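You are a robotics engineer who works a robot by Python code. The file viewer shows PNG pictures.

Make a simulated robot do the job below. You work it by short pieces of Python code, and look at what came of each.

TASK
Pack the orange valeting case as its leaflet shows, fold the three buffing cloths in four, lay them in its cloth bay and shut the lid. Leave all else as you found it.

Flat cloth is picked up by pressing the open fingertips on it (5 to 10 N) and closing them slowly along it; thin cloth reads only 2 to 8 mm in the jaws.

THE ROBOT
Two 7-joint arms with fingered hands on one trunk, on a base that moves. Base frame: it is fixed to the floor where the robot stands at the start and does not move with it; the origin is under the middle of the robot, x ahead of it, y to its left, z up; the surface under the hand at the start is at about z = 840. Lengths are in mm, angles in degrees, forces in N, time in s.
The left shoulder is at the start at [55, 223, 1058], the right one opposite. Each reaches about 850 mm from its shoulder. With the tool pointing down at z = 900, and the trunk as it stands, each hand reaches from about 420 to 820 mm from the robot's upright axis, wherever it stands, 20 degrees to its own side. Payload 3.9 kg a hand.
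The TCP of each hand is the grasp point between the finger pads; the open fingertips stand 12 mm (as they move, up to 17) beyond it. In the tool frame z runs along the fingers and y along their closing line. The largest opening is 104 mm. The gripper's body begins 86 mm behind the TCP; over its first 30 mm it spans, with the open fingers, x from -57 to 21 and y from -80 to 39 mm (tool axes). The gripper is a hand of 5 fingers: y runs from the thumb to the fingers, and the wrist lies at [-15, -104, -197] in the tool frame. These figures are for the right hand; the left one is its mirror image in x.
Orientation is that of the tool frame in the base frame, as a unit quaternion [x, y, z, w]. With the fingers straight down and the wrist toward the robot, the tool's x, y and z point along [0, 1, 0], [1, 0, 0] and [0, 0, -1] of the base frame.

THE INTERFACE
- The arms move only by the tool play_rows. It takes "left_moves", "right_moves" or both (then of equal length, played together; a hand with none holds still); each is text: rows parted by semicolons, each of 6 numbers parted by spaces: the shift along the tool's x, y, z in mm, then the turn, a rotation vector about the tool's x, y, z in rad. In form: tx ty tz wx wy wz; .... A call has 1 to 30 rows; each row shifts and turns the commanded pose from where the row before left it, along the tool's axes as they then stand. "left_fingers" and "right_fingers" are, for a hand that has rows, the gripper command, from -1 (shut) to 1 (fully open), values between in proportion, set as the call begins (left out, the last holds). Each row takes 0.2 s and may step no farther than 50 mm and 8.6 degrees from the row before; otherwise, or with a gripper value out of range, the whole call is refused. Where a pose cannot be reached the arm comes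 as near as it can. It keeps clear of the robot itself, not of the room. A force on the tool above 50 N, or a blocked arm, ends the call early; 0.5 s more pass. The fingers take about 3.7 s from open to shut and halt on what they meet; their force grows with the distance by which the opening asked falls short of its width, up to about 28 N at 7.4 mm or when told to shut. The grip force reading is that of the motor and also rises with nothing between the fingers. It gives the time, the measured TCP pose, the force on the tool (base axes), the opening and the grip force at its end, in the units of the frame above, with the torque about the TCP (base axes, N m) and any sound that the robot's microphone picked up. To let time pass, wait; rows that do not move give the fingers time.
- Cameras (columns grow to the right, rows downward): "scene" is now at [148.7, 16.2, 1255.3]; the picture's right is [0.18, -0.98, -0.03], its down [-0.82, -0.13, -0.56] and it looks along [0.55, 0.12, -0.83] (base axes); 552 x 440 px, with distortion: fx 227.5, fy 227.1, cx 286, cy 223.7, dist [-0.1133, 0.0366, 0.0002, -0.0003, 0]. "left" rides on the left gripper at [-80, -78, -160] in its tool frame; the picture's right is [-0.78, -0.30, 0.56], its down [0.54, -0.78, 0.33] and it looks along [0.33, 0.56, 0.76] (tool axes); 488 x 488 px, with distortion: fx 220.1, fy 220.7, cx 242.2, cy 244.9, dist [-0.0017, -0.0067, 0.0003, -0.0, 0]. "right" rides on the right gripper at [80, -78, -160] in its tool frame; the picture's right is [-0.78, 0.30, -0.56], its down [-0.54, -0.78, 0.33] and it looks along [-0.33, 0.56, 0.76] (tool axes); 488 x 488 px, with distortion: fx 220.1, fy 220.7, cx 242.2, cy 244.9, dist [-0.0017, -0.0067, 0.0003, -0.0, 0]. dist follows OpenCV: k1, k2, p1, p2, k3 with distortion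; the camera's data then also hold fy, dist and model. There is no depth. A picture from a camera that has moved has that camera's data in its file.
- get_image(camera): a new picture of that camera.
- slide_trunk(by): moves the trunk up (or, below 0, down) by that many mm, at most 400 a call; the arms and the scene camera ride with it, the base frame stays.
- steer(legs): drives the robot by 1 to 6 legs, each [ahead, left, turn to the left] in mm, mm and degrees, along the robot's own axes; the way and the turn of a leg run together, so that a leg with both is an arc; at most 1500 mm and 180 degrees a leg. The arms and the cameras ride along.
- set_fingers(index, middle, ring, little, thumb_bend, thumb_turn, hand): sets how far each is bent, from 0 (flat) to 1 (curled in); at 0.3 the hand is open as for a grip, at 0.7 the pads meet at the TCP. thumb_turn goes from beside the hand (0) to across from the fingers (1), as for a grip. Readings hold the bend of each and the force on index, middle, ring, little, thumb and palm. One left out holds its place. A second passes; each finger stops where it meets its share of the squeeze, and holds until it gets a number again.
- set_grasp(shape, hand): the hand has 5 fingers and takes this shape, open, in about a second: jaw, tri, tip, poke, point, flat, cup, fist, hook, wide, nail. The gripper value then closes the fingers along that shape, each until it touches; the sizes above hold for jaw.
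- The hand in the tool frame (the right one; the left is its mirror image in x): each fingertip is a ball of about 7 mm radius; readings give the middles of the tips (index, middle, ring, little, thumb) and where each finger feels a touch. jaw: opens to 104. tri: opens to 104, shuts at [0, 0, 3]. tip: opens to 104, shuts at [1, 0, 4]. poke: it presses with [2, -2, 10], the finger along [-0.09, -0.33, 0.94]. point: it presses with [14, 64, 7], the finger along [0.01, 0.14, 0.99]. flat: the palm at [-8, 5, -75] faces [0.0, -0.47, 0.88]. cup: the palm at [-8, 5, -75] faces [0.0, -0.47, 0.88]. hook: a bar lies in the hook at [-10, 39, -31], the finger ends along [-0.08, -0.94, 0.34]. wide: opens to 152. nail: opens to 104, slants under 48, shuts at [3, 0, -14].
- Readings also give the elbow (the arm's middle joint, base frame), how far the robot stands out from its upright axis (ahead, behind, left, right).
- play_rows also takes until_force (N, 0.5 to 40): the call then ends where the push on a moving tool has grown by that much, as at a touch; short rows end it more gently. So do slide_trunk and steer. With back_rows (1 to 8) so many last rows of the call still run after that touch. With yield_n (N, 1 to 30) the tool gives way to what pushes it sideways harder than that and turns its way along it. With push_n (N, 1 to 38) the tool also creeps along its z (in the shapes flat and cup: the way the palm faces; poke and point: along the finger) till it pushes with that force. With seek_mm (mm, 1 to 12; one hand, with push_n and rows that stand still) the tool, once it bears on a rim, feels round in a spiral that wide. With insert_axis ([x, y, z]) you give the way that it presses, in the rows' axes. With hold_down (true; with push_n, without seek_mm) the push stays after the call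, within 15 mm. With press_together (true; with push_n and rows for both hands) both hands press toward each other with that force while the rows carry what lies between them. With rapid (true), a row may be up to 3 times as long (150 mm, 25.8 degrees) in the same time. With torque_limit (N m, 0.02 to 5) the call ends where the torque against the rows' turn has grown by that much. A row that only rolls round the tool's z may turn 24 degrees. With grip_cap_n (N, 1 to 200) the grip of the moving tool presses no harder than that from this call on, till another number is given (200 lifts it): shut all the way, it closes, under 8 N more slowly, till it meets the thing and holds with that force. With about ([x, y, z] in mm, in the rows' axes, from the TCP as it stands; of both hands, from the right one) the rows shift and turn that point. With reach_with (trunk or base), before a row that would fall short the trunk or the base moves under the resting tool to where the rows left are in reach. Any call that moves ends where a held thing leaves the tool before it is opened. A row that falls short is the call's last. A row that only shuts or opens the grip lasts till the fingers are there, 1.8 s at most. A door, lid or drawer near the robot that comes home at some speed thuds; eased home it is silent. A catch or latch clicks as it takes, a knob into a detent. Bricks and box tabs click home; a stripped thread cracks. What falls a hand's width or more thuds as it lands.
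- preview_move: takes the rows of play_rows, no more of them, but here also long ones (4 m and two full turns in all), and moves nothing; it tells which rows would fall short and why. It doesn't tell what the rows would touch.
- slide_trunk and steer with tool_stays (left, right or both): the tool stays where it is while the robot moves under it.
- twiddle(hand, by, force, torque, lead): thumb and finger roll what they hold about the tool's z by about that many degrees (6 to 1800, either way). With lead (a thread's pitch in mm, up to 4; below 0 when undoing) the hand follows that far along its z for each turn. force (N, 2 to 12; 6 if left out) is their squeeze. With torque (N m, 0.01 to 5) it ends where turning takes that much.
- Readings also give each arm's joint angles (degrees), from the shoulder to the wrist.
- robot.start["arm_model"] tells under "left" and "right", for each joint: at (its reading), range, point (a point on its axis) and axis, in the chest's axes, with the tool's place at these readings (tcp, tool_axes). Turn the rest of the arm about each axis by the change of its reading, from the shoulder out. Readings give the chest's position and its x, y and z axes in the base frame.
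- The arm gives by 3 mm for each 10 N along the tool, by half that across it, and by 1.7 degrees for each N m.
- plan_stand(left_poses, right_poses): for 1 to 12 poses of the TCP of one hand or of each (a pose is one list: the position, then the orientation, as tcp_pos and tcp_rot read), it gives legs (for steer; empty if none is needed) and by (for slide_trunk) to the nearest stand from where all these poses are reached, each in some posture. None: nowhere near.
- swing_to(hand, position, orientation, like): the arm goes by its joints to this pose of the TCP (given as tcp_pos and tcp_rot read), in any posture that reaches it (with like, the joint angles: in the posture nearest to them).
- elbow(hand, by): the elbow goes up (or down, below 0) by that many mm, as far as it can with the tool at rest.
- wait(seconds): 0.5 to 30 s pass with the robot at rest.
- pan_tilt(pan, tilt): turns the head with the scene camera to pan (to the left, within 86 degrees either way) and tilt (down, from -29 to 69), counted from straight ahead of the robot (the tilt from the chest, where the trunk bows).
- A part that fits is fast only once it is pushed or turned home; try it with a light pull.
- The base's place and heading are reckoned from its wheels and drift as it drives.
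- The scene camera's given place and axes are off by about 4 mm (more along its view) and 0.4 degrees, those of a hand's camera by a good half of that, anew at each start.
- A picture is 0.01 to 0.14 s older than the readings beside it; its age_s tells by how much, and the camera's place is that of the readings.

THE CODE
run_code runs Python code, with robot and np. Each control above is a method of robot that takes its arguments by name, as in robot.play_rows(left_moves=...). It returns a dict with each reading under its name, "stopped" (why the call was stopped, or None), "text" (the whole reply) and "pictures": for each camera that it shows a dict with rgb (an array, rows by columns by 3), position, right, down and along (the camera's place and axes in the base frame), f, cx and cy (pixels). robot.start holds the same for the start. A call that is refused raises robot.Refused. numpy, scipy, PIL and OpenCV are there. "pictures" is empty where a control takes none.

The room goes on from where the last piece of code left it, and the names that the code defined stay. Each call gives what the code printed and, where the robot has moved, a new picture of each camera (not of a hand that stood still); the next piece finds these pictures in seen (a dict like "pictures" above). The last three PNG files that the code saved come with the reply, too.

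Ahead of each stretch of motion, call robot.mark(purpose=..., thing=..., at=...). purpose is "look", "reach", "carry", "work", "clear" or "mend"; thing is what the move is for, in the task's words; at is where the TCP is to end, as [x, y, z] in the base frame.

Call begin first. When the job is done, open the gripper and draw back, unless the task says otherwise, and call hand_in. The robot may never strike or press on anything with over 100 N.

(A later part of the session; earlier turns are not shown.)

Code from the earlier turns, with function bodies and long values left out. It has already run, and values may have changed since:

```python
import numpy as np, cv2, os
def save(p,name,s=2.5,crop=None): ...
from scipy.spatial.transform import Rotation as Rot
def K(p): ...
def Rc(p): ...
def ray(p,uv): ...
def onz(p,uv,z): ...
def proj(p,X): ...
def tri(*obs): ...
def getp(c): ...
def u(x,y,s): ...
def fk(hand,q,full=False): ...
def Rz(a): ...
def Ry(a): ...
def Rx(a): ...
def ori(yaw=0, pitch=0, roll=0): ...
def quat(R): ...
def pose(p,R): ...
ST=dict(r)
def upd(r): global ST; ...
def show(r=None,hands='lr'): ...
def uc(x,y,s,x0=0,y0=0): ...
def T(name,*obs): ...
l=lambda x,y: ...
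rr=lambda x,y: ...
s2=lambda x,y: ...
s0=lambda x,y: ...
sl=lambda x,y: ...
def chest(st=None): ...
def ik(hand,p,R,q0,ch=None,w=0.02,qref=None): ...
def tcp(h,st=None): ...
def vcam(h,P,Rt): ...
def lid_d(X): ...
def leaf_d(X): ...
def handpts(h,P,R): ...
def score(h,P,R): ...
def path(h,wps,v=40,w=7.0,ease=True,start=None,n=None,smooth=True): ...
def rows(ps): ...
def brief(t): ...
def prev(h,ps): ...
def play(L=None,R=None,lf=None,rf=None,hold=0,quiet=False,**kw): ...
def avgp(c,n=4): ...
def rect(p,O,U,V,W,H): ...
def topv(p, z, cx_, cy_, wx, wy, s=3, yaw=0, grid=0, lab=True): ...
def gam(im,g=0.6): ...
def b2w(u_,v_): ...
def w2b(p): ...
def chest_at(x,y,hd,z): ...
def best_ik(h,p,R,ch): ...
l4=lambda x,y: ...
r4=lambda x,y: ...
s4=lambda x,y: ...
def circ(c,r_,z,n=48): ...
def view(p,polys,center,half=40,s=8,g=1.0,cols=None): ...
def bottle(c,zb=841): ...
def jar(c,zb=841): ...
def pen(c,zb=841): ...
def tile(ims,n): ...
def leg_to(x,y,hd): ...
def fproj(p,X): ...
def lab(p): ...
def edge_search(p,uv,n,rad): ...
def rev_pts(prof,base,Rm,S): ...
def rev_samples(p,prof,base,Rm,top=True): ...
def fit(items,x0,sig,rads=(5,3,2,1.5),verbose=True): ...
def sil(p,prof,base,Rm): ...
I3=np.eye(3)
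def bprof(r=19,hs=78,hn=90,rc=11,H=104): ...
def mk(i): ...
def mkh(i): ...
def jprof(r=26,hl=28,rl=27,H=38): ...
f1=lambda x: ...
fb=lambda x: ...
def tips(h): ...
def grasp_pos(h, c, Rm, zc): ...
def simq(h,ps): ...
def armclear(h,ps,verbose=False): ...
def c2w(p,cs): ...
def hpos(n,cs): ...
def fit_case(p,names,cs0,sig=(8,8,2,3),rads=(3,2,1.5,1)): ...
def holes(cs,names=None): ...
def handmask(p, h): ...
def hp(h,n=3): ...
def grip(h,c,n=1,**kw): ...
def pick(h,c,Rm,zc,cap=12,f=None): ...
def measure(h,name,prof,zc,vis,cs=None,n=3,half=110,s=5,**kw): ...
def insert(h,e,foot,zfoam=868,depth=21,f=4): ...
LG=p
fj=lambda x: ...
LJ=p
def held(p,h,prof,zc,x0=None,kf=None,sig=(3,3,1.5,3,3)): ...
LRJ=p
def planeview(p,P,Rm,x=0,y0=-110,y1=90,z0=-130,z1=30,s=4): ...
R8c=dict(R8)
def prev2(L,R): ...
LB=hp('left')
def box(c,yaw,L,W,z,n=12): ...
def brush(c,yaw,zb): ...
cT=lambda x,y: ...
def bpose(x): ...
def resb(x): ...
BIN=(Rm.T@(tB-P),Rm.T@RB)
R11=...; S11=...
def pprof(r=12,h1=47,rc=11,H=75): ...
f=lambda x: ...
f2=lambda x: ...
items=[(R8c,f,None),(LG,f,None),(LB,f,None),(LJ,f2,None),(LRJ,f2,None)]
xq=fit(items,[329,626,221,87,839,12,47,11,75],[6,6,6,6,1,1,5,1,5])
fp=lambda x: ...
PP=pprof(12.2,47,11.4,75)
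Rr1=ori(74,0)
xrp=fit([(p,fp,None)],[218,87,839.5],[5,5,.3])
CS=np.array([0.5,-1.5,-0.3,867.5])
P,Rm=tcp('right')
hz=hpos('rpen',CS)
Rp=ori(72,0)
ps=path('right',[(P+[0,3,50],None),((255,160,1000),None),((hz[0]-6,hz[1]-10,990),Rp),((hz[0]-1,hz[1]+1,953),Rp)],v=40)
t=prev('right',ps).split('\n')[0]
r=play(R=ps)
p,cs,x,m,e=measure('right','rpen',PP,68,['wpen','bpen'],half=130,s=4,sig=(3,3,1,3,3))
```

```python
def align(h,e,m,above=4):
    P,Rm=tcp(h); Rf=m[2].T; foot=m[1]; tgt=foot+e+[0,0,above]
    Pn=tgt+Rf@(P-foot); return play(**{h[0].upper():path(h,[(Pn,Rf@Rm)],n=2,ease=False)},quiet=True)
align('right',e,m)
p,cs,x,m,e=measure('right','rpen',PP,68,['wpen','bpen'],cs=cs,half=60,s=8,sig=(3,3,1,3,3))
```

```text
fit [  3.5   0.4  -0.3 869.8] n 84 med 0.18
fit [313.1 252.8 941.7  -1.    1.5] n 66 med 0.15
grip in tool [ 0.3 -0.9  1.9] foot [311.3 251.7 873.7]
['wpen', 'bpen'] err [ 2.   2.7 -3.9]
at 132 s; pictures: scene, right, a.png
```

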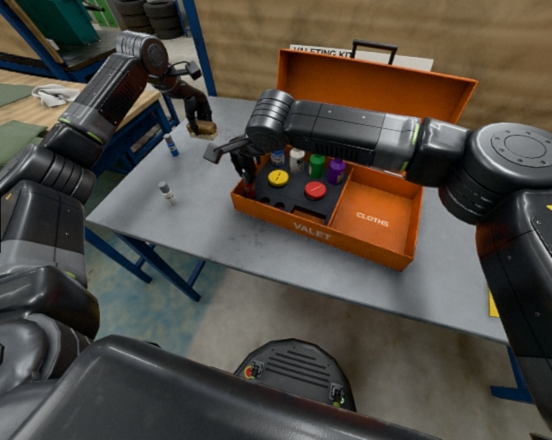

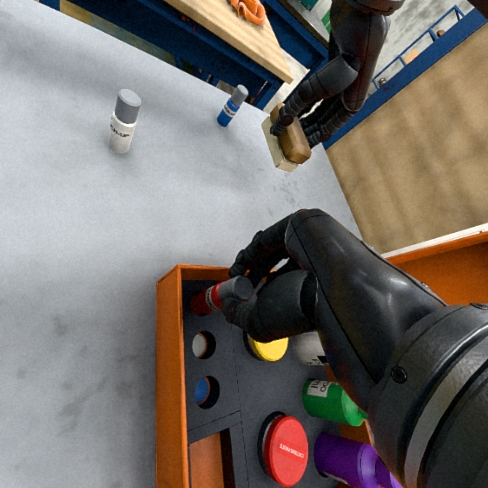

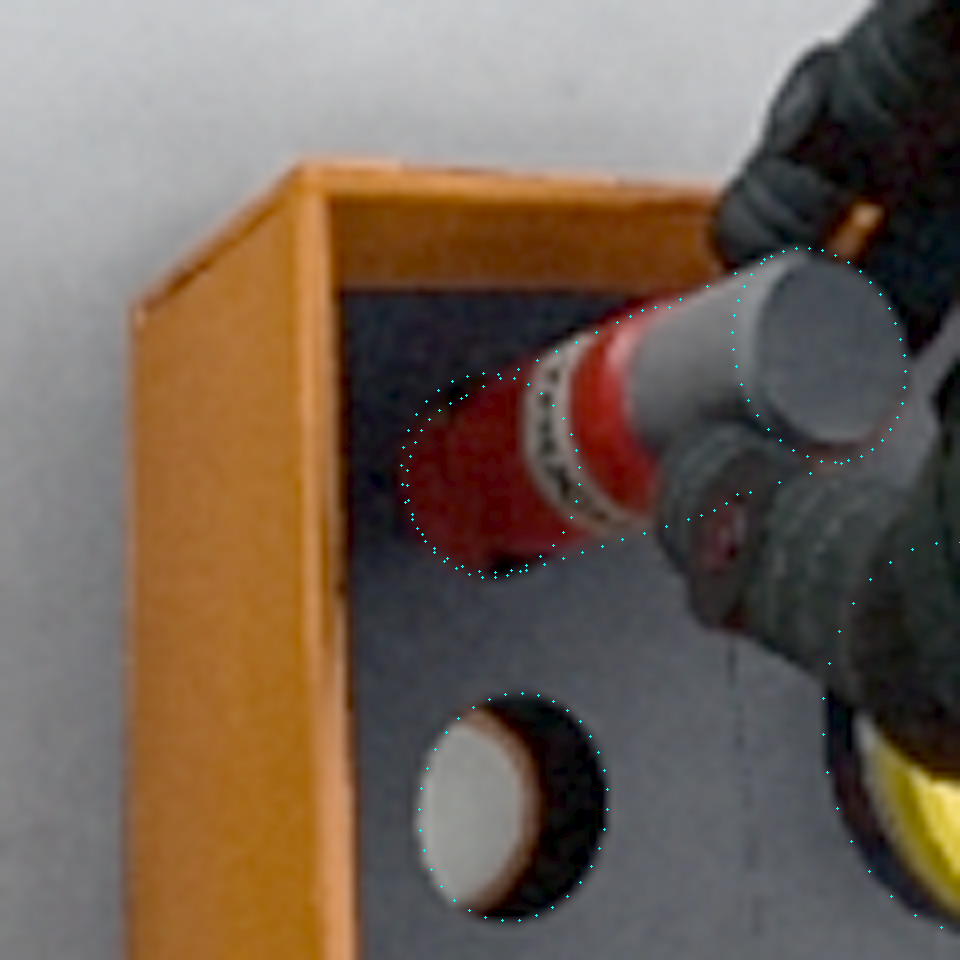

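```python
p=hp('right',12); P,Rm=tcp('right'); print(P,Rm[:,2],ST['right_force'])
def ev(p,polys,c,half,s,gain=3,cols=None):
    q=dict(p); q['rgb']=np.clip(p['rgb'].astype(float)*gain,0,255).astype(np.uint8); return view(q,polys,c,half,s,g=0.8,cols=cols)
g_=P+Rm@[-1.0,0.3,3.6]; Rt=Rm@np.diag([1,-1,-1.]); m0=(PP,g_-Rt@[0,0,68],Rt); print(m0[1])
sc=avgp('scene',8)
save(np.hstack([ev(p,[],m[1]+[0,0,15],30,13),ev(p,[sil(p,*m),sil(p,*m0),circ(hpos('rpen',cs),13.5,cs[3])],m[1]+[0,0,15],30,13,cols=[(0,255,255),(255,255,0),(0,255,0)])]),'a.png',1)
save(ev(sc,[],m[1]+[0,0,15],30,13,2),'b.png',1)
```

```text
[313.6 253.5 943.6] [ 0.0256282   0.04654616 -0.99858733] [0.0, 0.2, -0.2]
[316.47838011 256.80701734 872.12672832]
at 132 s; pictures: a.png, b.png
```

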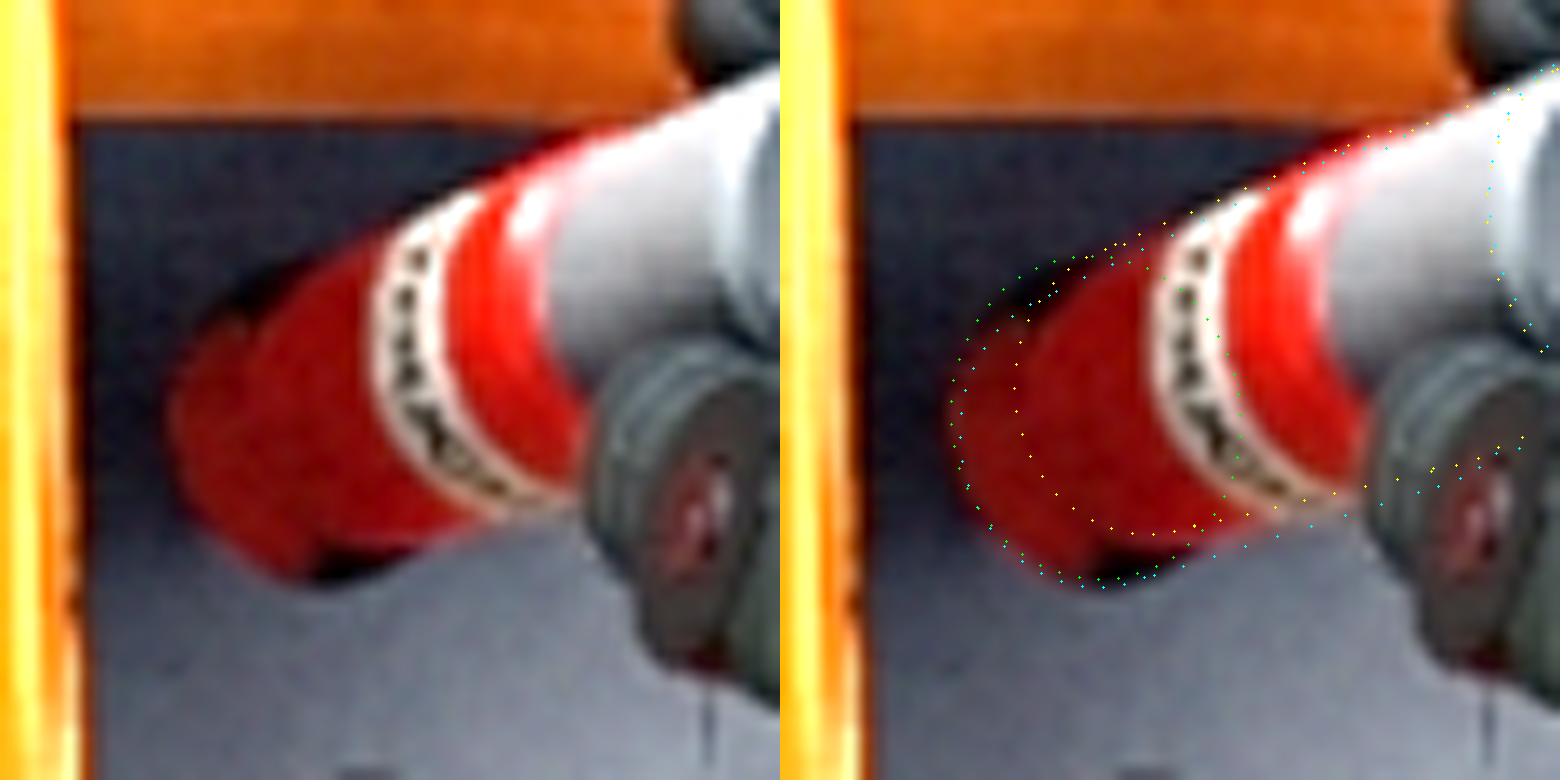

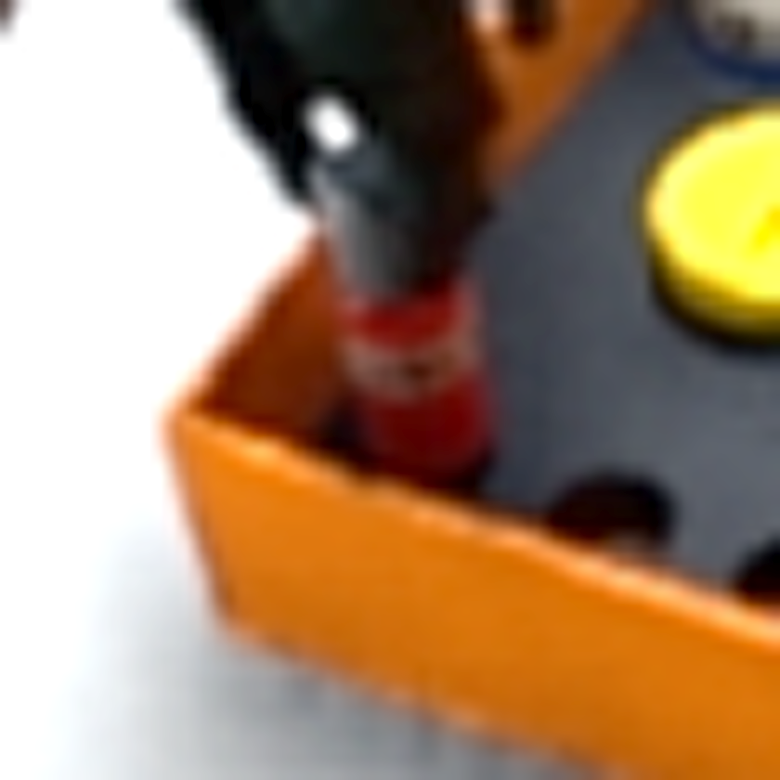

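```python
cs=fit_case(p,['wpen','bpen','rpen'],[*cs[:3],867.5],sig=(5,5,1,0.01),rads=(1.5,1))
foot=m0[1]+[0.2,-1.0,0]; e=hpos('rpen',cs)-foot; print(e)
align('right',e,(PP,foot,m0[2]),above=4)
P,Rm=tcp('right'); g_=P+Rm@[-1.0,0.3,3.6]; Rt=Rm@np.diag([1,-1,-1.]); foot=g_-Rt@[0,0,68]+[0.2,-1,0]; e=hpos('rpen',cs)-foot; print(e,Rm[:,2])
p=hp('right',8)
save(ev(p,[sil(p,PP,foot,Rt),circ(hpos('rpen',cs),13.5,cs[3])],foot+[0,0,15],30,13,cols=[(255,255,0),(0,255,0)]),'a.png',1)
if np.linalg.norm(e[:2])<2.5: z=insert('right',e,foot,f=3)
```

```text
fit [  4.7  -0.2  -0.5 867.5] n 124 med 0.24
[-1.95777428 -1.63820953 -4.62652647]
Traceback (most recent call last):
  File "code61", line 4, in <module>
    align('right',e,(PP,foot,m0[2]),above=4)
    ~~~~~^^^^^^^^^^^^^^^^^^^^^^^^^^^^^^^^^^^
  File "code59", line 4, in align
    Pn=tgt+Rf@(P-foot); return play(**{h[0].upper():path(h,[(Pn,Rf@Rm)],n=2,ease=False)},quiet=True)
                               ~~~~^^^^^^^^^^^^^^^^^^^^^^^^^^^^^^^^^^^^^^^^^^^^^^^^^^^^^^^^^^^^^^^^^
  File "code11", line 54, in play
    r=upd(robot.play_rows(**a,**kw)); PIC.update(r['pictures'])
          ~~~~~~~~~~~~~~~^^^^^^^^^^
Refused: row 1 steps farther than a row can; nothing moved
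at 132 s; pictures: scene
```

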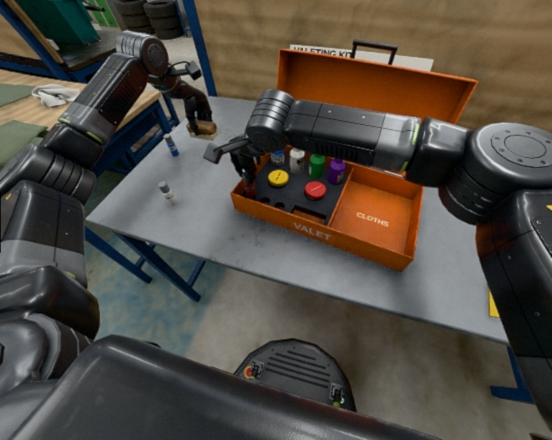

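```python
def minrot(a,b):
    v=np.cross(a,b); s=np.linalg.norm(v); return I3 if s<1e-9 else Rot.from_rotvec(v/s*np.arctan2(s,np.dot(a,b))).as_matrix()
def align(h,e,m,above=4):
    P,Rm=tcp(h); Rf=minrot(m[2][:,2],np.array([0,0,1.])); foot=m[1]; tgt=foot+e+[0,0,above]
    Pn=tgt+Rf@(P-foot); assert np.linalg.norm(Pn-P)<25
    return play(**{h[0].upper():path(h,[(Pn,Rf@Rm)],n=2,ease=False)},quiet=True)
align('right',e,(PP,foot,m0[2]),above=4)
P,Rm=tcp('right'); g_=P+Rm@[-1.0,0.3,3.6]; Rt=Rm@np.diag([1,-1,-1.]); foot=g_-Rt@[0,0,68]+[0.2,-1,0]; e=hpos('rpen',cs)-foot; print(e,Rm[:,2])
p=hp('right',8)
save(ev(p,[sil(p,PP,foot,Rt),circ(hpos('rpen',cs),13.5,cs[3])],foot+[0,0,15],30,13,cols=[(255,255,0),(0,255,0)]),'a.png',1)
if np.linalg.norm(e[:2])<2.5: z=insert('right',e,foot,f=3)
```

```text
[-0.0645895  -0.78616135 -4.00200989] [ 0.00197505 -0.00031185 -0.999998  ]
stopped: stopped in row 9 (right hand): | foot z 846.9 tcp [313.1 255.4 918.5] F [-0.1, 0.4, 0.5] el [329.0, -153.0, 1131.0]
at 136 s; pictures: scene, right, a.png
```

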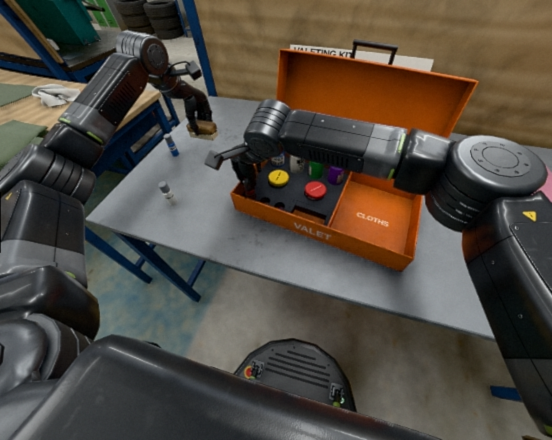

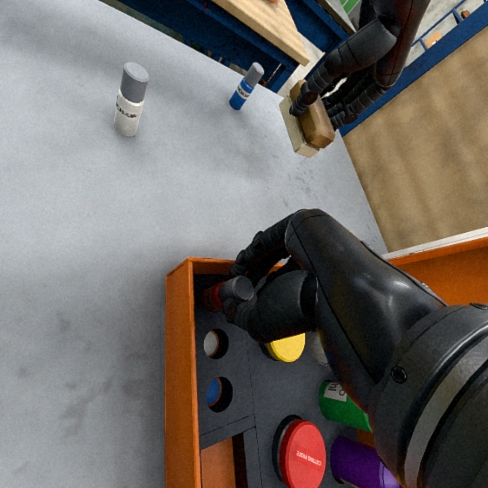

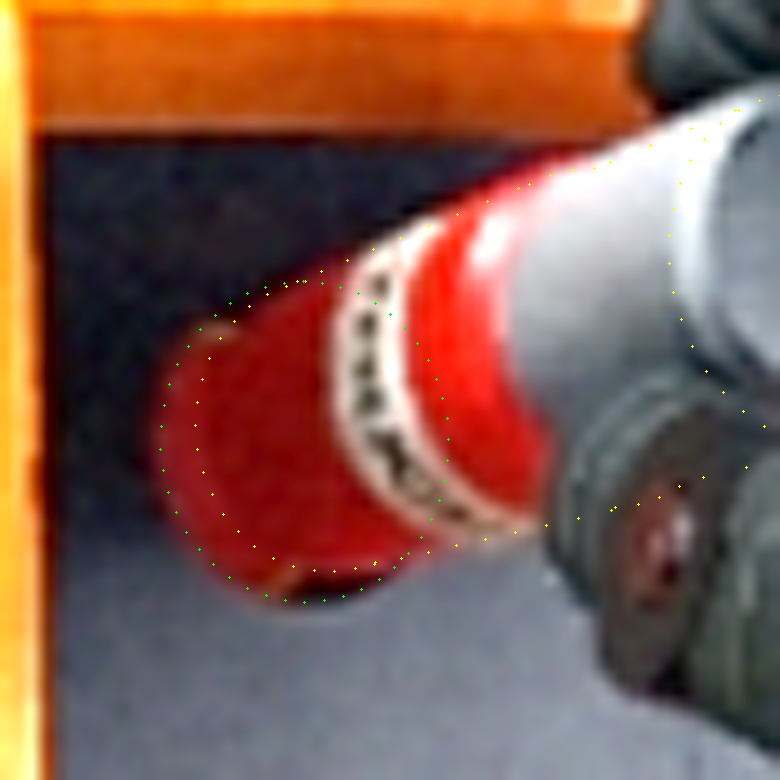

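```python
CS=cs.copy()
robot.mark(purpose='clear',thing='red pen',at=[400,-330,1060])
grip('right',-0.25)
Pr,_=tcp('right'); P,Rm=tcp('left')
pr=path('right',[(Pr+[0,0,40],None),((330,60,1020),ori(60,0)),((420,-200,1050),ori(30,0)),((440,-330,1060),ori(18,0))],v=48,w=8)
PK=(340.5,92.0); pk=c2w(PK,CS); Rp=ori(9.3,-11.5)
tg=np.array([pk[0],pk[1],881])-Rp@BIN[0]; print(tg)
pl=path('left',[((335,300,990),ori(12,-10)),((335,150,972),Rp),(tg,Rp)],v=32)
pl=[pl[0]]*4+pl
t=prev2(pl,pr); print(t,len(pl),len(pr),armclear('left',pl)[-3:]); assert t.startswith('every')
robot.mark(purpose='carry',thing='brush',at=[tg[0],tg[1],890])
r=play(L=pl,R=pr)
p=hp('left',6); P,Rm=tcp('left')
def brushm(t,Rr): return [b@Rr.T+t for b in (box((0,0),0,74,28.6,37.5),box((0,0),0,83,38,32.5),box((0,0),0,80,33,0))]
tB,RB=P+Rm@BIN[0],Rm@BIN[1]
save(view(p,brushm(tB,RB)+[box(pk,10.9+CS[2],86,40,867.5)]+holes(CS),tB,90,7,g=0.6,cols=[(0,255,255),(255,0,0),(0,255,0),(255,255,0)]+[(0,255,255)]*9),'a.png',1); print(tB,pk)
```

```text
right gap 37.6 grip 0.0 ff [3.6, 0.1, 0.0, 0.1, 0.0, 0.0] F [0.8, -2.7, 2.5] touch [[10.4, 30.0, 9.4], None, None, None, None] t 137.7 
[339.26231677  89.59629239 910.65097477]
every row is in reach 21 17 [(281, 1054, 0), (277, 1045, 0), (276, 1041, 0)]
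stopped None clock 143.0 base [-60.2, -129.1, 20.3] chest [-62.0, -132.1, 1123.1] trunk [-239.0, 152.0]
left [338.9, 89.9, 910.1] [0.643, 0.759, -0.076, -0.067] F [-0.6, 0.5, -0.4] gap 34.7 grip 9.1 ff [3.4, 4.8, 0.8, 0.1, 9.0, 0.0] q [77.4, 31.2, -68.5, 114.2, 57.2, -96.4, 63.3] el [106.0, 332.0, 1040.0]
right [439.1, -329.5, 1058.6] [0.587, 0.81, 0.002, 0.0] F [-0.4, 0.2, 0.3] gap 38.2 grip 0.1 ff [0.0, 0.0, 0.1, 0.0, 0.0, 0.0] q [114.4, 85.4, -81.2, 125.3, 82.8, -84.4, 41.9] el [203.0, -617.0, 1139.0]
  > left_touch: [[-8.1, 27.1, 7.1], [10.7, 26.9, 7.2], [27.4, 26.2, 1.5], -, [-1.4, -11.2, 4.0]]
  > left joints allow a turn about the tool's z of: [210.0, -140.0]
  > right joints allow a turn about the tool's z of: [140.0, -200.0]
[344.01204096  92.93509367 880.44480716] [344.46647604  92.51376395 867.50020185]
at 143 s; pictures: scene, right, left, a.png
```

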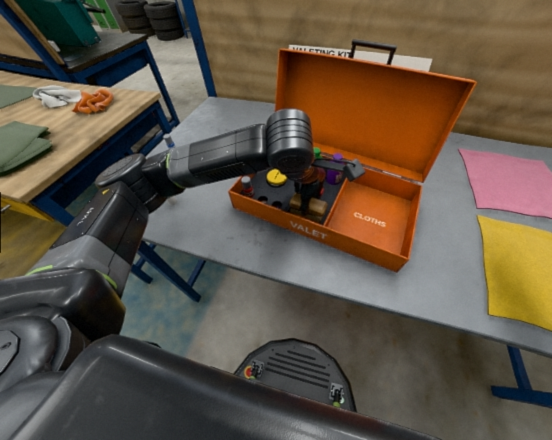

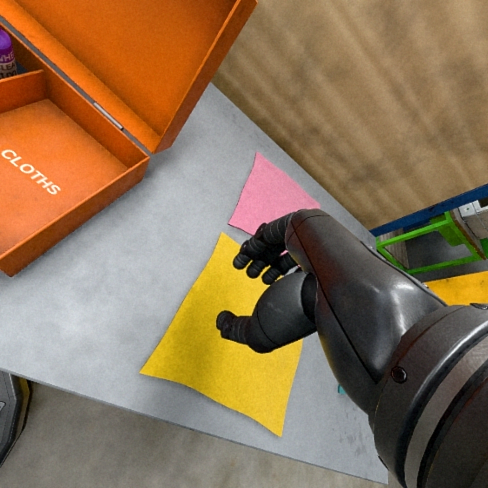

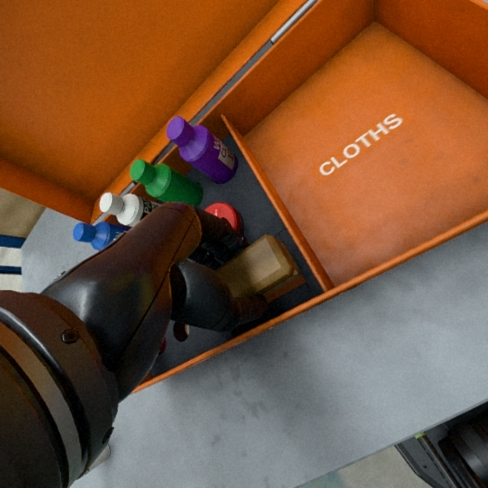

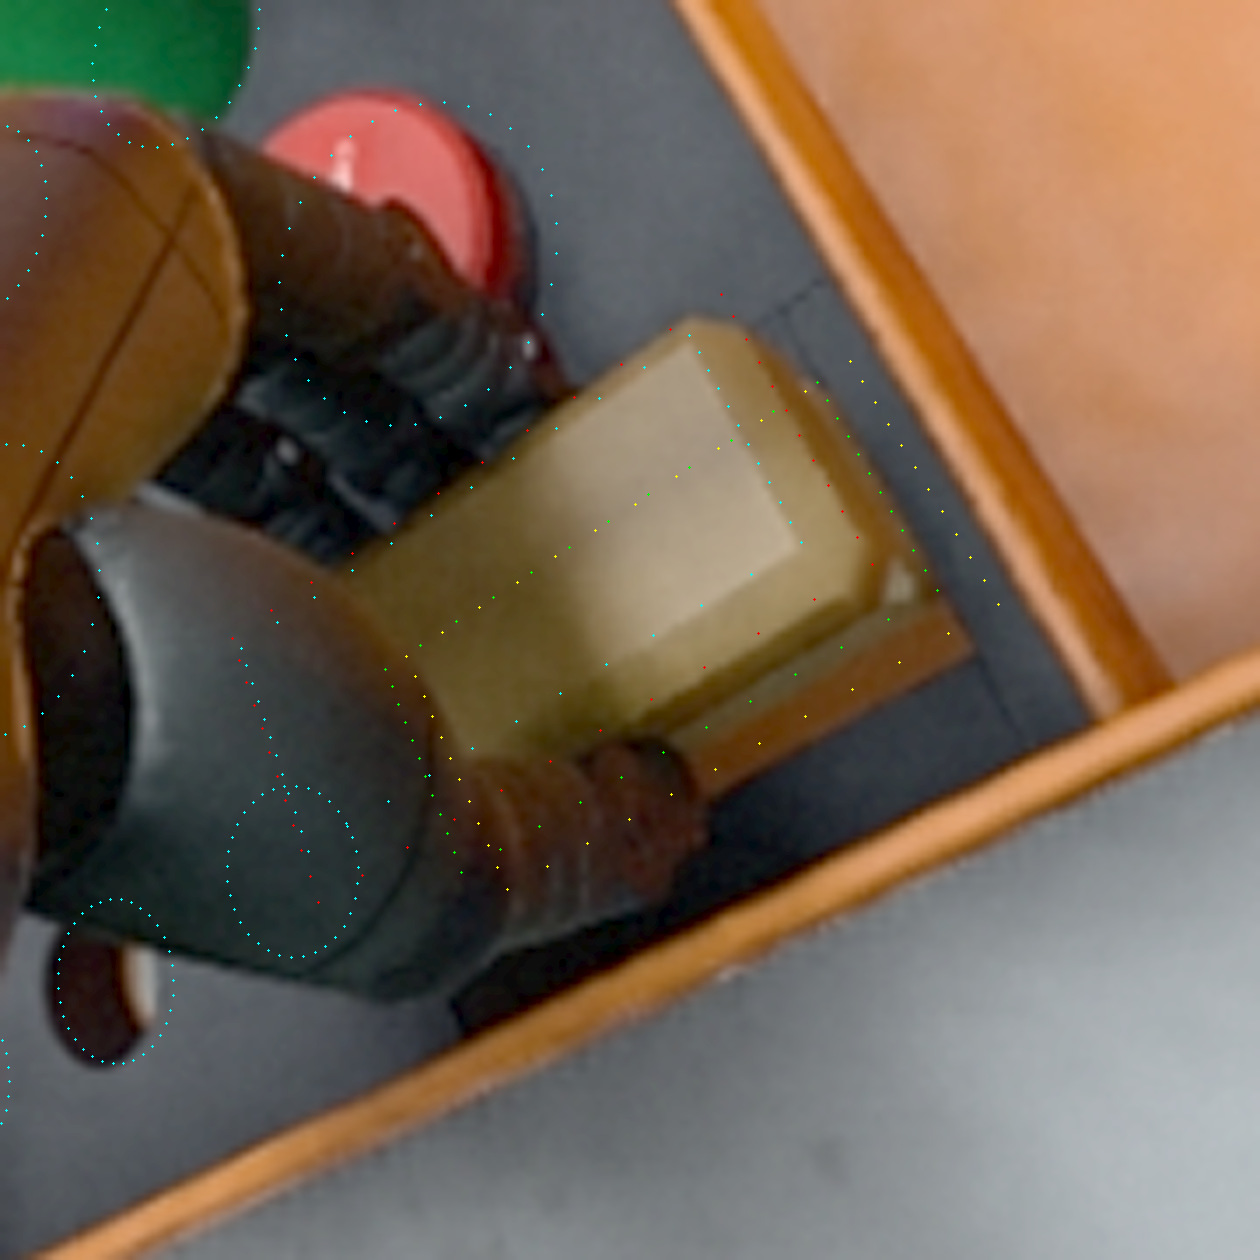

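```python
o=np.floor(proj(p,tB)[0]-90).astype(int)
pc=lambda x,y,z=867.5:onz(p,uc(x,y,7,*o),z)
print('corner',pc(975,655),'near edge',pc(715,800),'right edge',pc(935,590),'seam',pc(790,312),pc(822,285))
print('model corner',(Rz(10.9+CS[2])@[-20,-43,0]+pk))
print('rim',pc(1255,665,909),pc(60,1255,909))
save(np.hstack([gam(topv(p,867.5,345,110,200,260,3.5,grid=10),0.5),gam(topv(p,909,345,110,200,260,3.5,grid=10),0.5)]),'a.png',1)
cs=fit_case(p,['wpen'],CS,sig=(5,5,0.01,0.01))
sc=avgp('scene',4)
save(np.hstack([topv(s_,909,430,90,340,520,1.7,grid=20) for s_ in (S11,sc)]),'b.png',1)
```

```text
corner [327.29777146  51.91695093 867.5       ] near edge [319.98064434  94.11244678 867.5       ] right edge [337.17754493  53.89267554 867.5       ] seam [382.46053505  59.57676873 867.5       ] [384.19358248  53.72742439 867.5       ]
model corner [332.57313488  46.60572069 867.50020185]
rim [313.61791851  17.34647863 909.        ] [287.05254652 190.3449596  909.        ]
fit [  4.7   3.9  -0.5 867.5] n 44 med 0.06
at 143 s; pictures: a.png, b.png
```

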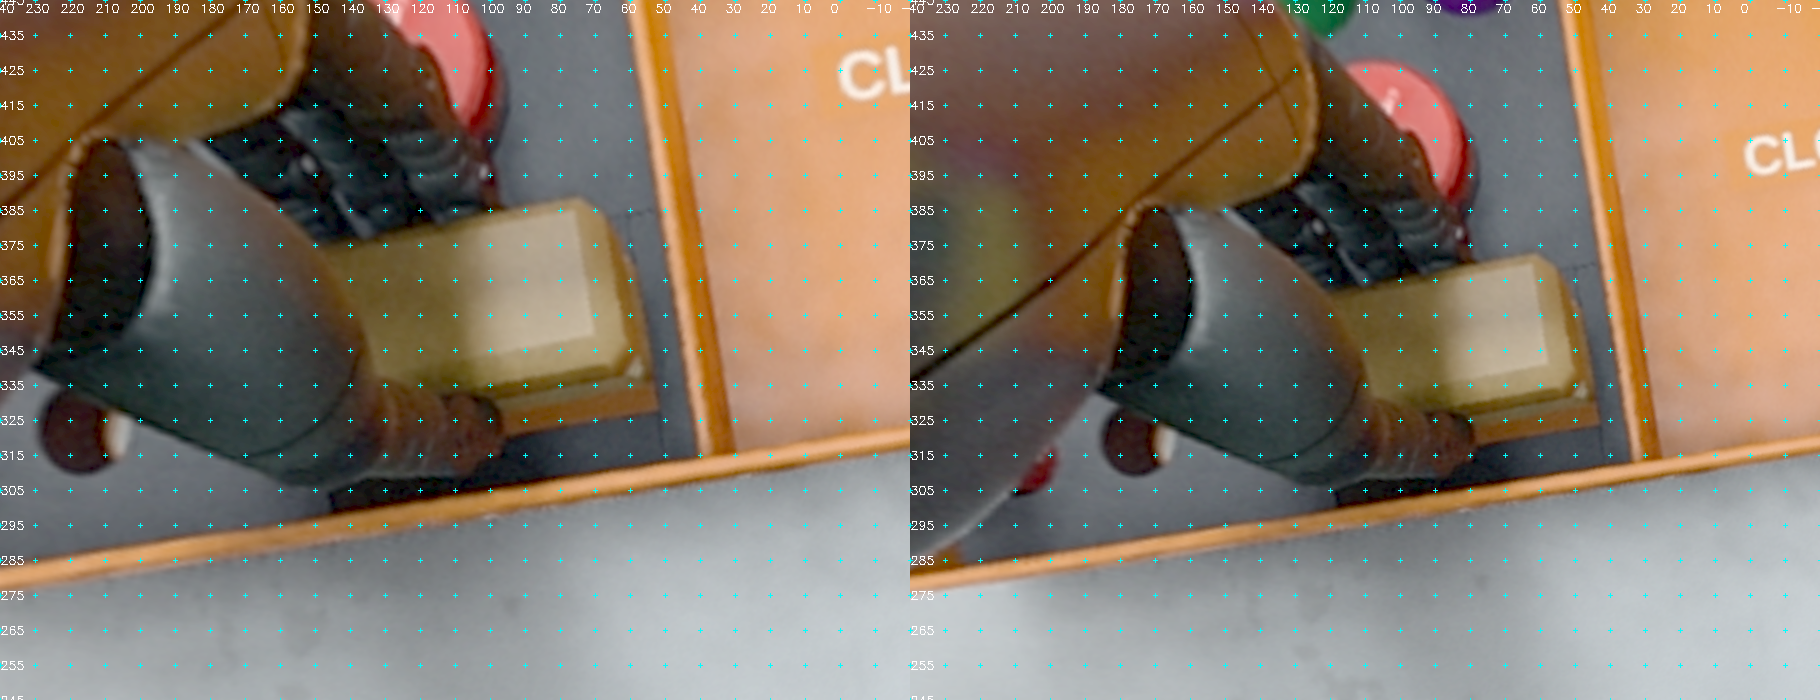

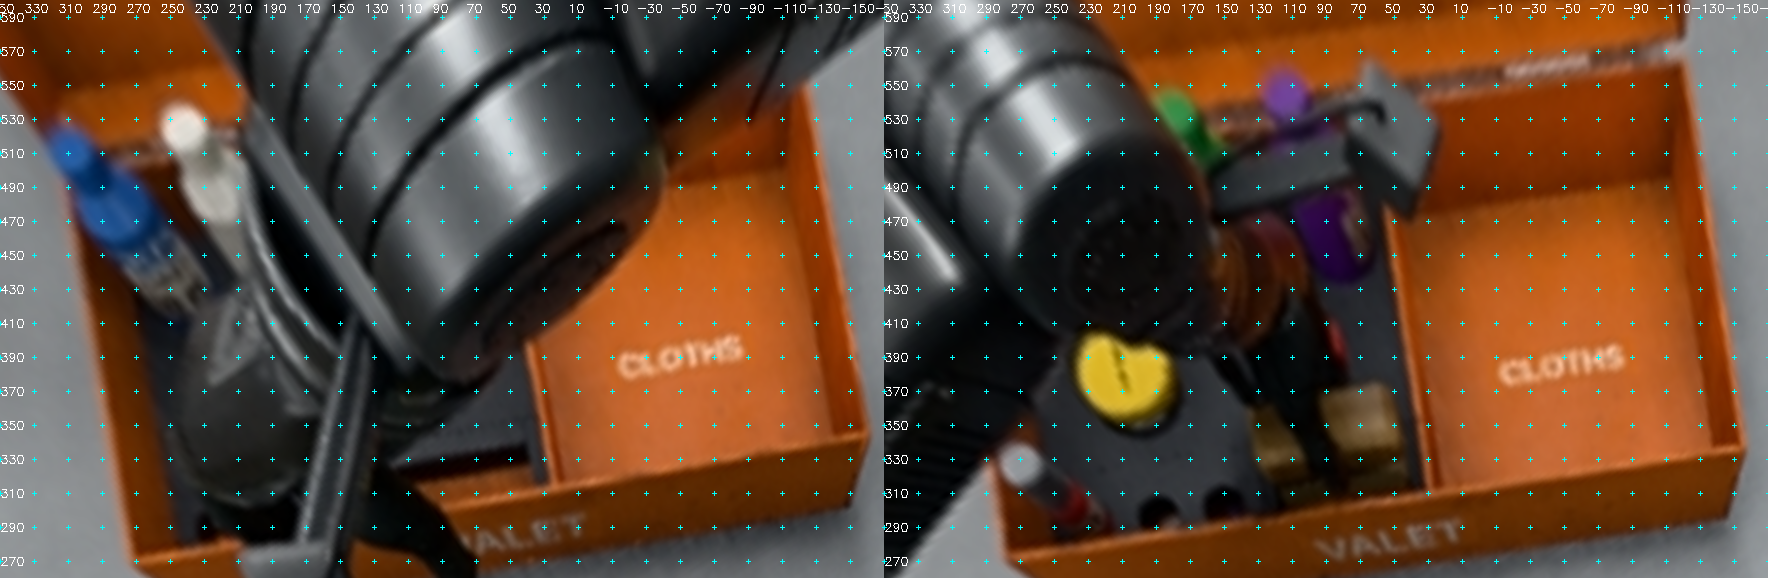

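```python
CS=np.array([2.8,2.7,-1.8,867.5]); pk=np.array([340.1,97.5,867.5])
Rp=ori(7.9,-11.5); tg=np.array([340.6,97.6,873])-Rp@BIN[0]
r=play(L=path('left',[(tg,Rp)],n=2,ease=False),quiet=True)
p=hp('left',6); P,Rm=tcp('left'); tB,RB=P+Rm@BIN[0],Rm@BIN[1]; print(tB,np.degrees(np.arctan2(RB[1,0],RB[0,0])),ST['left_force'])
save(view(p,brushm(tB,RB)+[box(pk,9.1,86,40,867.5)],tB,60,9,g=0.6,cols=[(0,255,255),(255,0,0),(0,255,0),(255,255,0)]),'a.png',1)
d=np.array([340.6,97.6,0])-tB; d[2]=0
ps=path('left',[(P+d+[0,0,-2],None)],n=1); ps+=path('left',[(P+d+[0,0,860-tB[2]],None)],n=4,ease=False,start=ps[-1])[1:]
r=play(L=ps,until_force=3); P,Rm=tcp('left'); print('foot',P+Rm@BIN[0]); print(tips('left').round(1))
```

```text
[340.86559525  97.26198399 873.535837  ] 8.722503600705457 [-0.5, 0.5, -0.7]
stopped None clock 145.3 base [-60.2, -129.1, 20.3] chest [-62.3, -132.3, 1123.1] trunk [-239.0, 152.0]
left [336.1, 95.2, 890.7] [0.654, 0.75, -0.075, -0.065] F [1.2, 0.2, 1.5] gap 35.7 grip 7.0 ff [1.8, 5.3, 0.2, 0.1, 6.3, 0.0] q [74.9, 33.1, -69.4, 114.9, 55.4, -93.3, 61.1] el [94.0, 338.0, 1030.0]
  > left_touch: [[-7.8, 26.2, 7.0], [9.2, 28.0, 9.7], -, -, [-0.2, -13.0, 4.5]]
  > left joints allow a turn about the tool's z of: [210.0, -140.0]
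foot [341.43564174  97.97273795 861.05850763]
[[366.   90.7 878.5]
 [362.9 109.7 876.5]
 [361.9 126.2 885. ]
 [364.6 140.9 895.8]
 [316.3  93.1 889.8]]
at 145 s; pictures: scene, left, a.png
```

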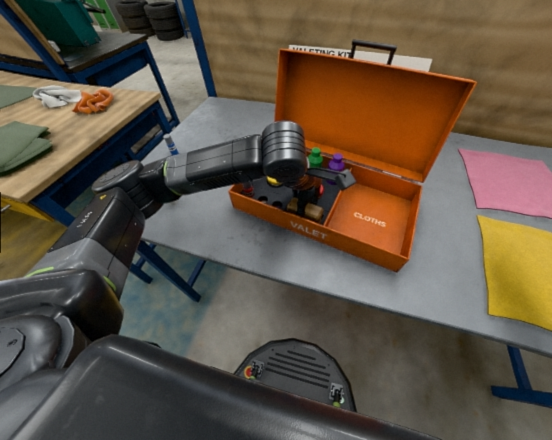

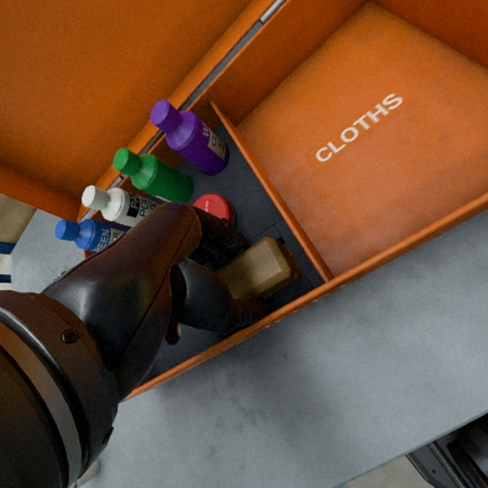

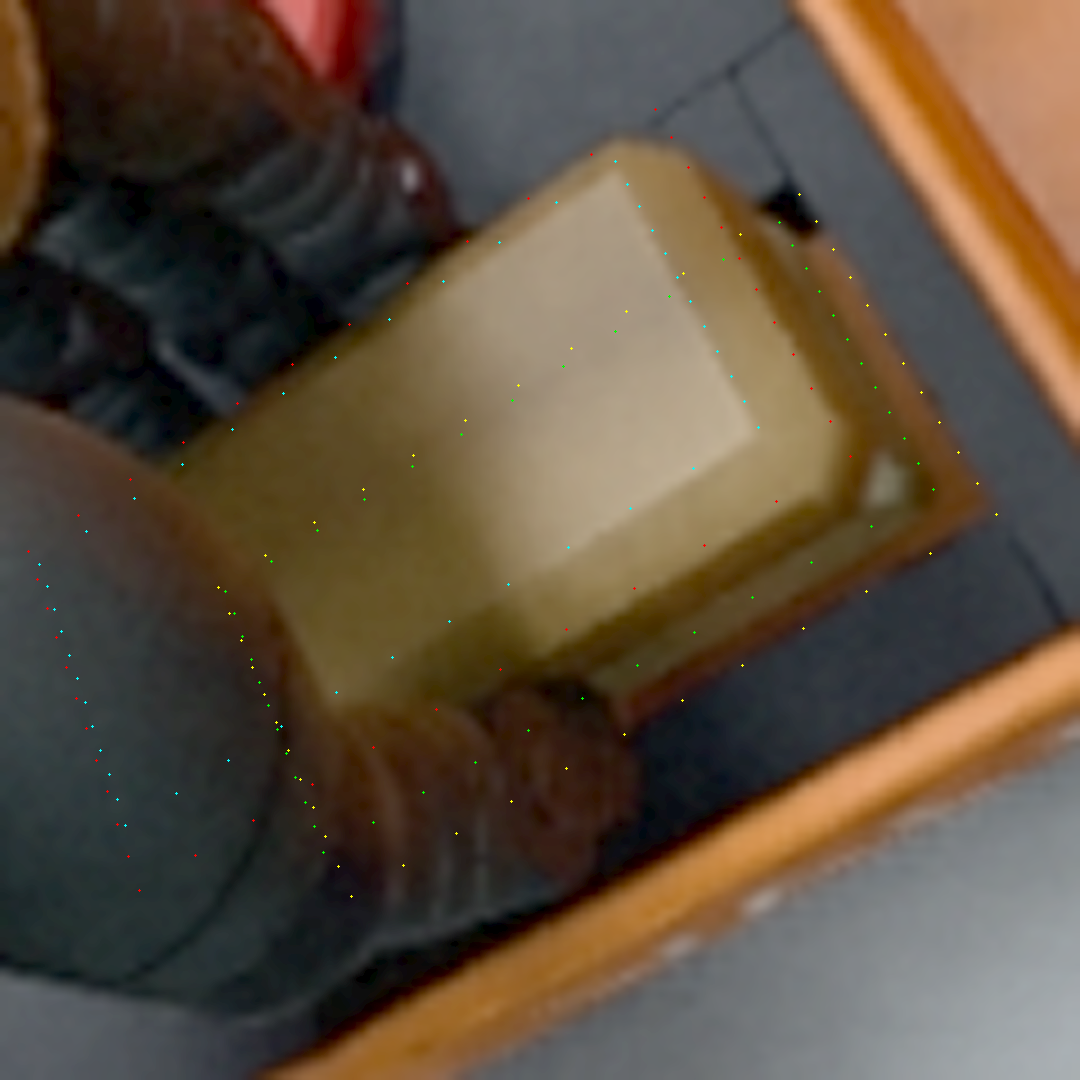

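```python
robot.mark(purpose='clear',thing='brush',at=[338,95,975])
r=upd(robot.set_fingers(hand='left',index=0.46,middle=0.46,ring=0.47,little=0.48,thumb_bend=0.61)); show(r,'l'); print(r['left_fingertips'])
p=hp('left',5)
save(view(p,brushm(np.r_[pk[:2],847],Rz(9.1))+[box(pk,9.1,86,40,867.5)],tB,60,9,g=0.5,cols=[(0,255,255),(255,0,0),(0,255,0),(255,255,0)]),'a.png',1)
```

```text
stopped None clock 146.5 base [-60.1, -129.1, 20.3] chest [-61.8, -132.3, 1123.2] trunk [-239.0, 152.0]
left [337.5, 95.7, 892.5] [0.654, 0.75, -0.075, -0.065] F [3.5, 0.8, 5.7] gap 49.1 grip 4.9 ff [0.0, 3.6, 0.1, 0.0, 5.5, 0.0] q [75.1, 33.0, -69.2, 114.7, 55.6, -93.4, 61.0] el [95.0, 338.0, 1031.0]
  > left_mean force: [2.6, 0.55, 3.61]
  > left_touch: [-, [9.7, 37.7, 15.8], -, -, [1.6, -39.5, -10.4]]
  > right_mean force: [-0.08, 0.43, 0.3]
[[-6.5, 37.3, 6.7], [9.9, 36.2, 8.5], [27.8, 36.8, -0.1], [42.7, 37.0, -11.7], [2.4, -26.5, 3.1]]
at 146 s; pictures: scene, left, a.png
```

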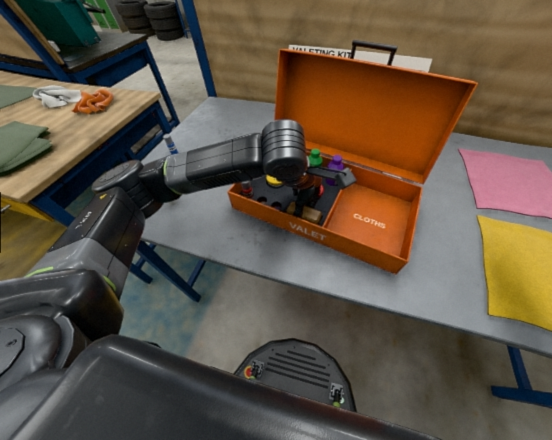

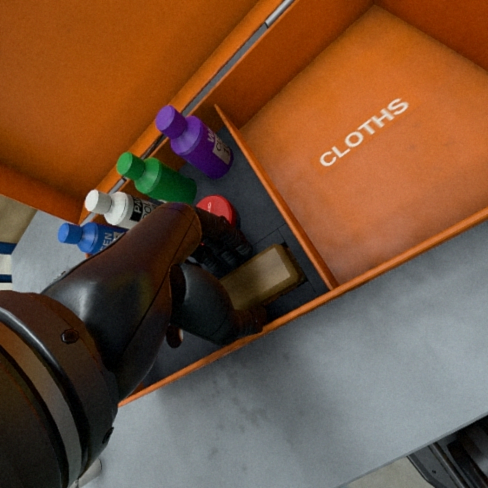

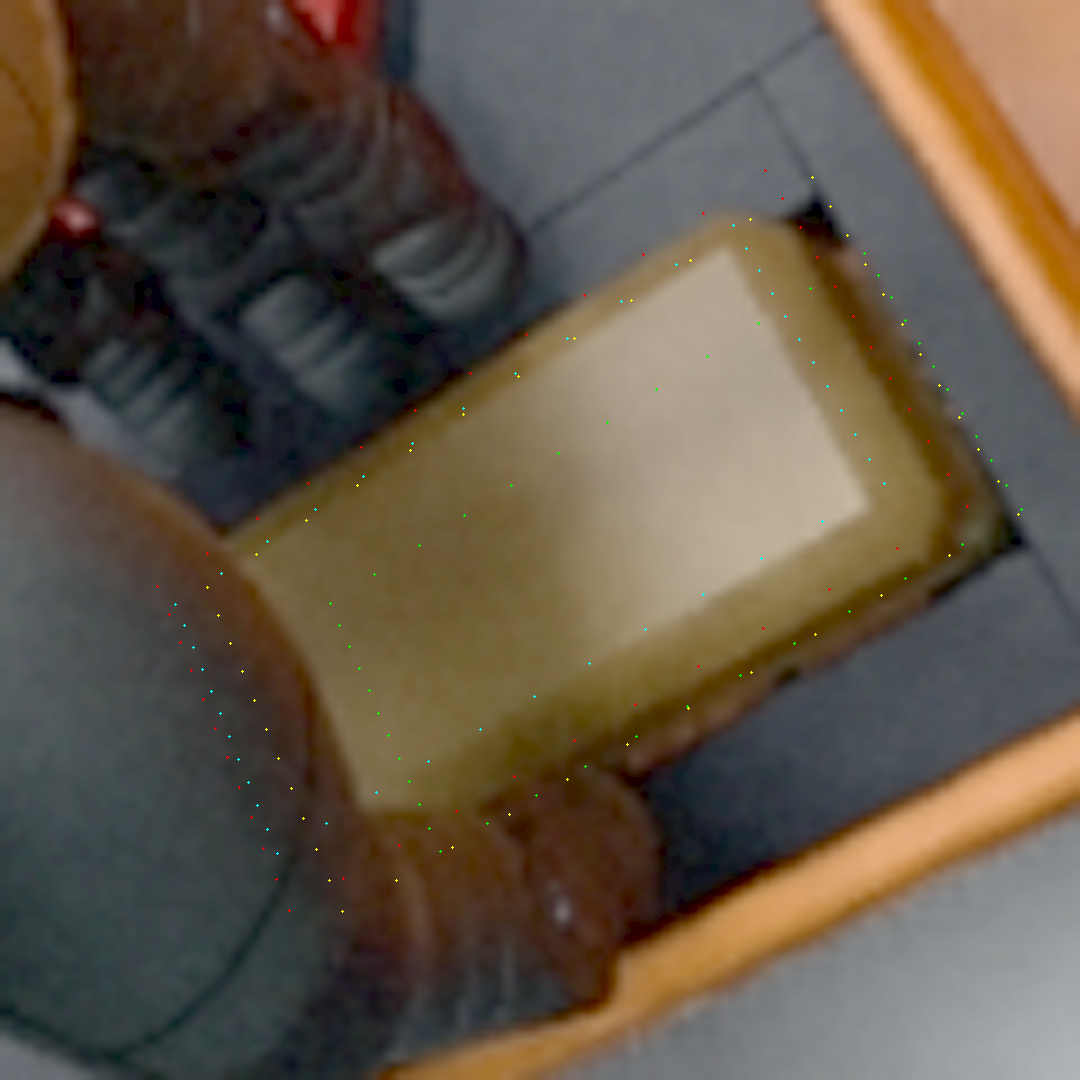

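```python
P,Rm=tcp('left'); Rw=ori(10,0)
ps=path('left',[(P+[2.5,0.4,14],None)],n=1)+[]
ps+=path('left',[(P+[4,1,65],None),((290,250,985),ori(5,-3)),((205,415,970),Rw),((183,448,942),Rw)],v=45,start=ps[-1])[1:]
t=prev('left',ps).split('\n')[0]; print(t); assert t.startswith('every')
robot.mark(purpose='reach',thing='white pen',at=[183,448,912])
r=play(L=ps,lf=-0.15)
p=hp('left'); xwp=fit([(p,fp,None)],[183,448,839.5],[6,6,.3],rads=(6,4,3,2,1.5))
save(view(p,[sil(p,*fp(xwp))],xwp+[0,0,50],50,6),'a.png',1); LWP=p
```

```text
every row is in reach
stopped None clock 150.4 base [-60.2, -129.1, 20.3] chest [-64.1, -131.1, 1124.3] trunk [-239.0, 152.0]
left [181.2, 447.4, 938.1] [0.642, 0.767, 0.0, 0.0] F [-0.8, 0.1, -0.2] gap 45.2 grip 0.0 ff [0.1, 0.0, 0.0, 0.0, 0.0, 0.0] q [58.5, 96.0, -54.0, 109.9, 89.6, -51.8, 6.2] el [-223.0, 397.0, 1142.0]
  > left joints allow a turn about the tool's z of: [170.0, -90.0]
fit [184.4 449.4 839.5] n 99 med 0.19
at 150 s; pictures: scene, left, a.png
```

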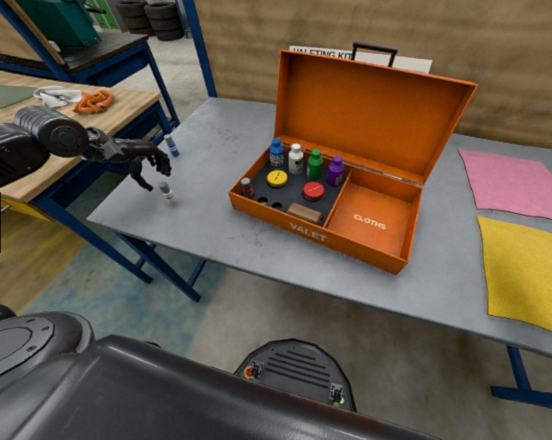

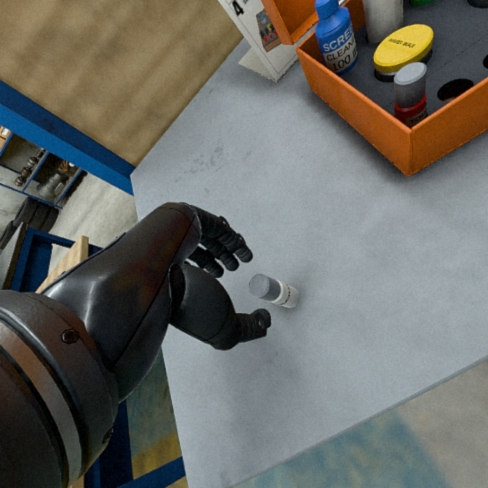

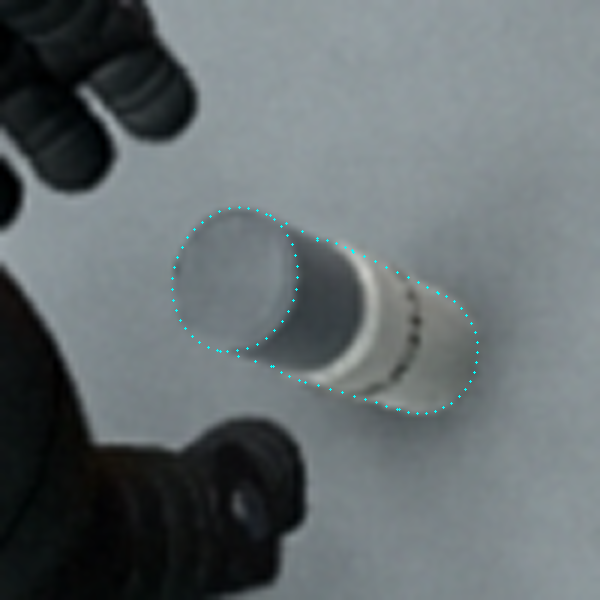

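```python
r=pick('left',xwp[:2],Rw,909,cap=10)
assert r['left_grip_force']>6 and r['left_finger_gap']>10
CS=np.array([0.5,3,-2,867.5])
P,Rm=tcp('left'); hz=hpos('wpen',CS); Rp=ori(-28,0)
ps=path('left',[(P+[2,-3,55],None),((235,330,1012),ori(-8,0)),((hz[0]-12,hz[1]+4,1005),Rp),((hz[0]-1,hz[1]-1,960),Rp)],v=42)
robot.mark(purpose='carry',thing='white pen',at=[319,218,920])
t=prev('left',ps).split('\n')[0]; print(t); assert t.startswith('every')
r=play(L=ps)
p=hp('left',6); cs=fit_case(p,['bpen'],CS,sig=(5,5,0.01,0.01),rads=(5,3,2,1))
P,Rm=tcp('left'); Rt=Rm@np.diag([1,-1,-1.]); m0=(PP,P+Rm@[1.3,0,3.6]-Rt@[0,0,69.5],Rt)
x,m=held(p,'left',PP,69.5,sig=(3,3,0.5,2,2)); print(m0[1],hpos('wpen',cs))
save(ev(p,holes(cs)+[sil(p,*m),sil(p,*m0)],m[1],70,8,1.6,cols=[(0,255,0)]*9+[(0,255,255),(255,255,0)]),'a.png',1)
```

```text
reach err [-0.2  0.4 -0.1] 
left [184.3 446.8 913.4] gap 12.9 grip 7.2 ff [4.5, 1.9, 0.1, 0.1, 6.2, 0.0] F [-0.6, 0.1, 1.0] touch [[-4.2, 7.2, 4.2], [7.7, 8.3, 4.2], None, None, [0.9, -13.0, 3.2]] 
every row is in reach
stopped None clock 157.8 base [-60.2, -129.1, 20.3] chest [-62.7, -131.6, 1123.4] trunk [-239.0, 152.0]
left [318.0, 217.6, 959.7] [0.858, 0.514, -0.003, -0.001] F [-0.9, 0.1, -0.2] gap 13.1 grip 7.1 ff [4.8, 1.2, 0.1, 0.0, 6.0, 0.0] q [71.6, 56.9, -53.2, 111.7, 83.4, -73.5, 1.6] el [-24.0, 404.0, 1056.0]
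  > left_touch: [[-3.8, 7.6, 3.6], [8.3, 7.2, 4.4], -, -, [0.3, -12.7, 3.0]]
  > left joints allow a turn about the tool's z of: [170.0, -180.0]
fit [ -0.4   2.2  -2.  867.5] n 44 med 0.14
fit [315.1 221.2 956.    0.3   0.1] n 68 med 0.27
grip in tool [ 1.8 -4.2  3.7] foot [315.1 221.6 886.5]
[318.16202245 218.64625109 886.59610744] [318.37204446 217.3963621  867.5000557 ]
at 158 s; pictures: scene, left, a.png
```

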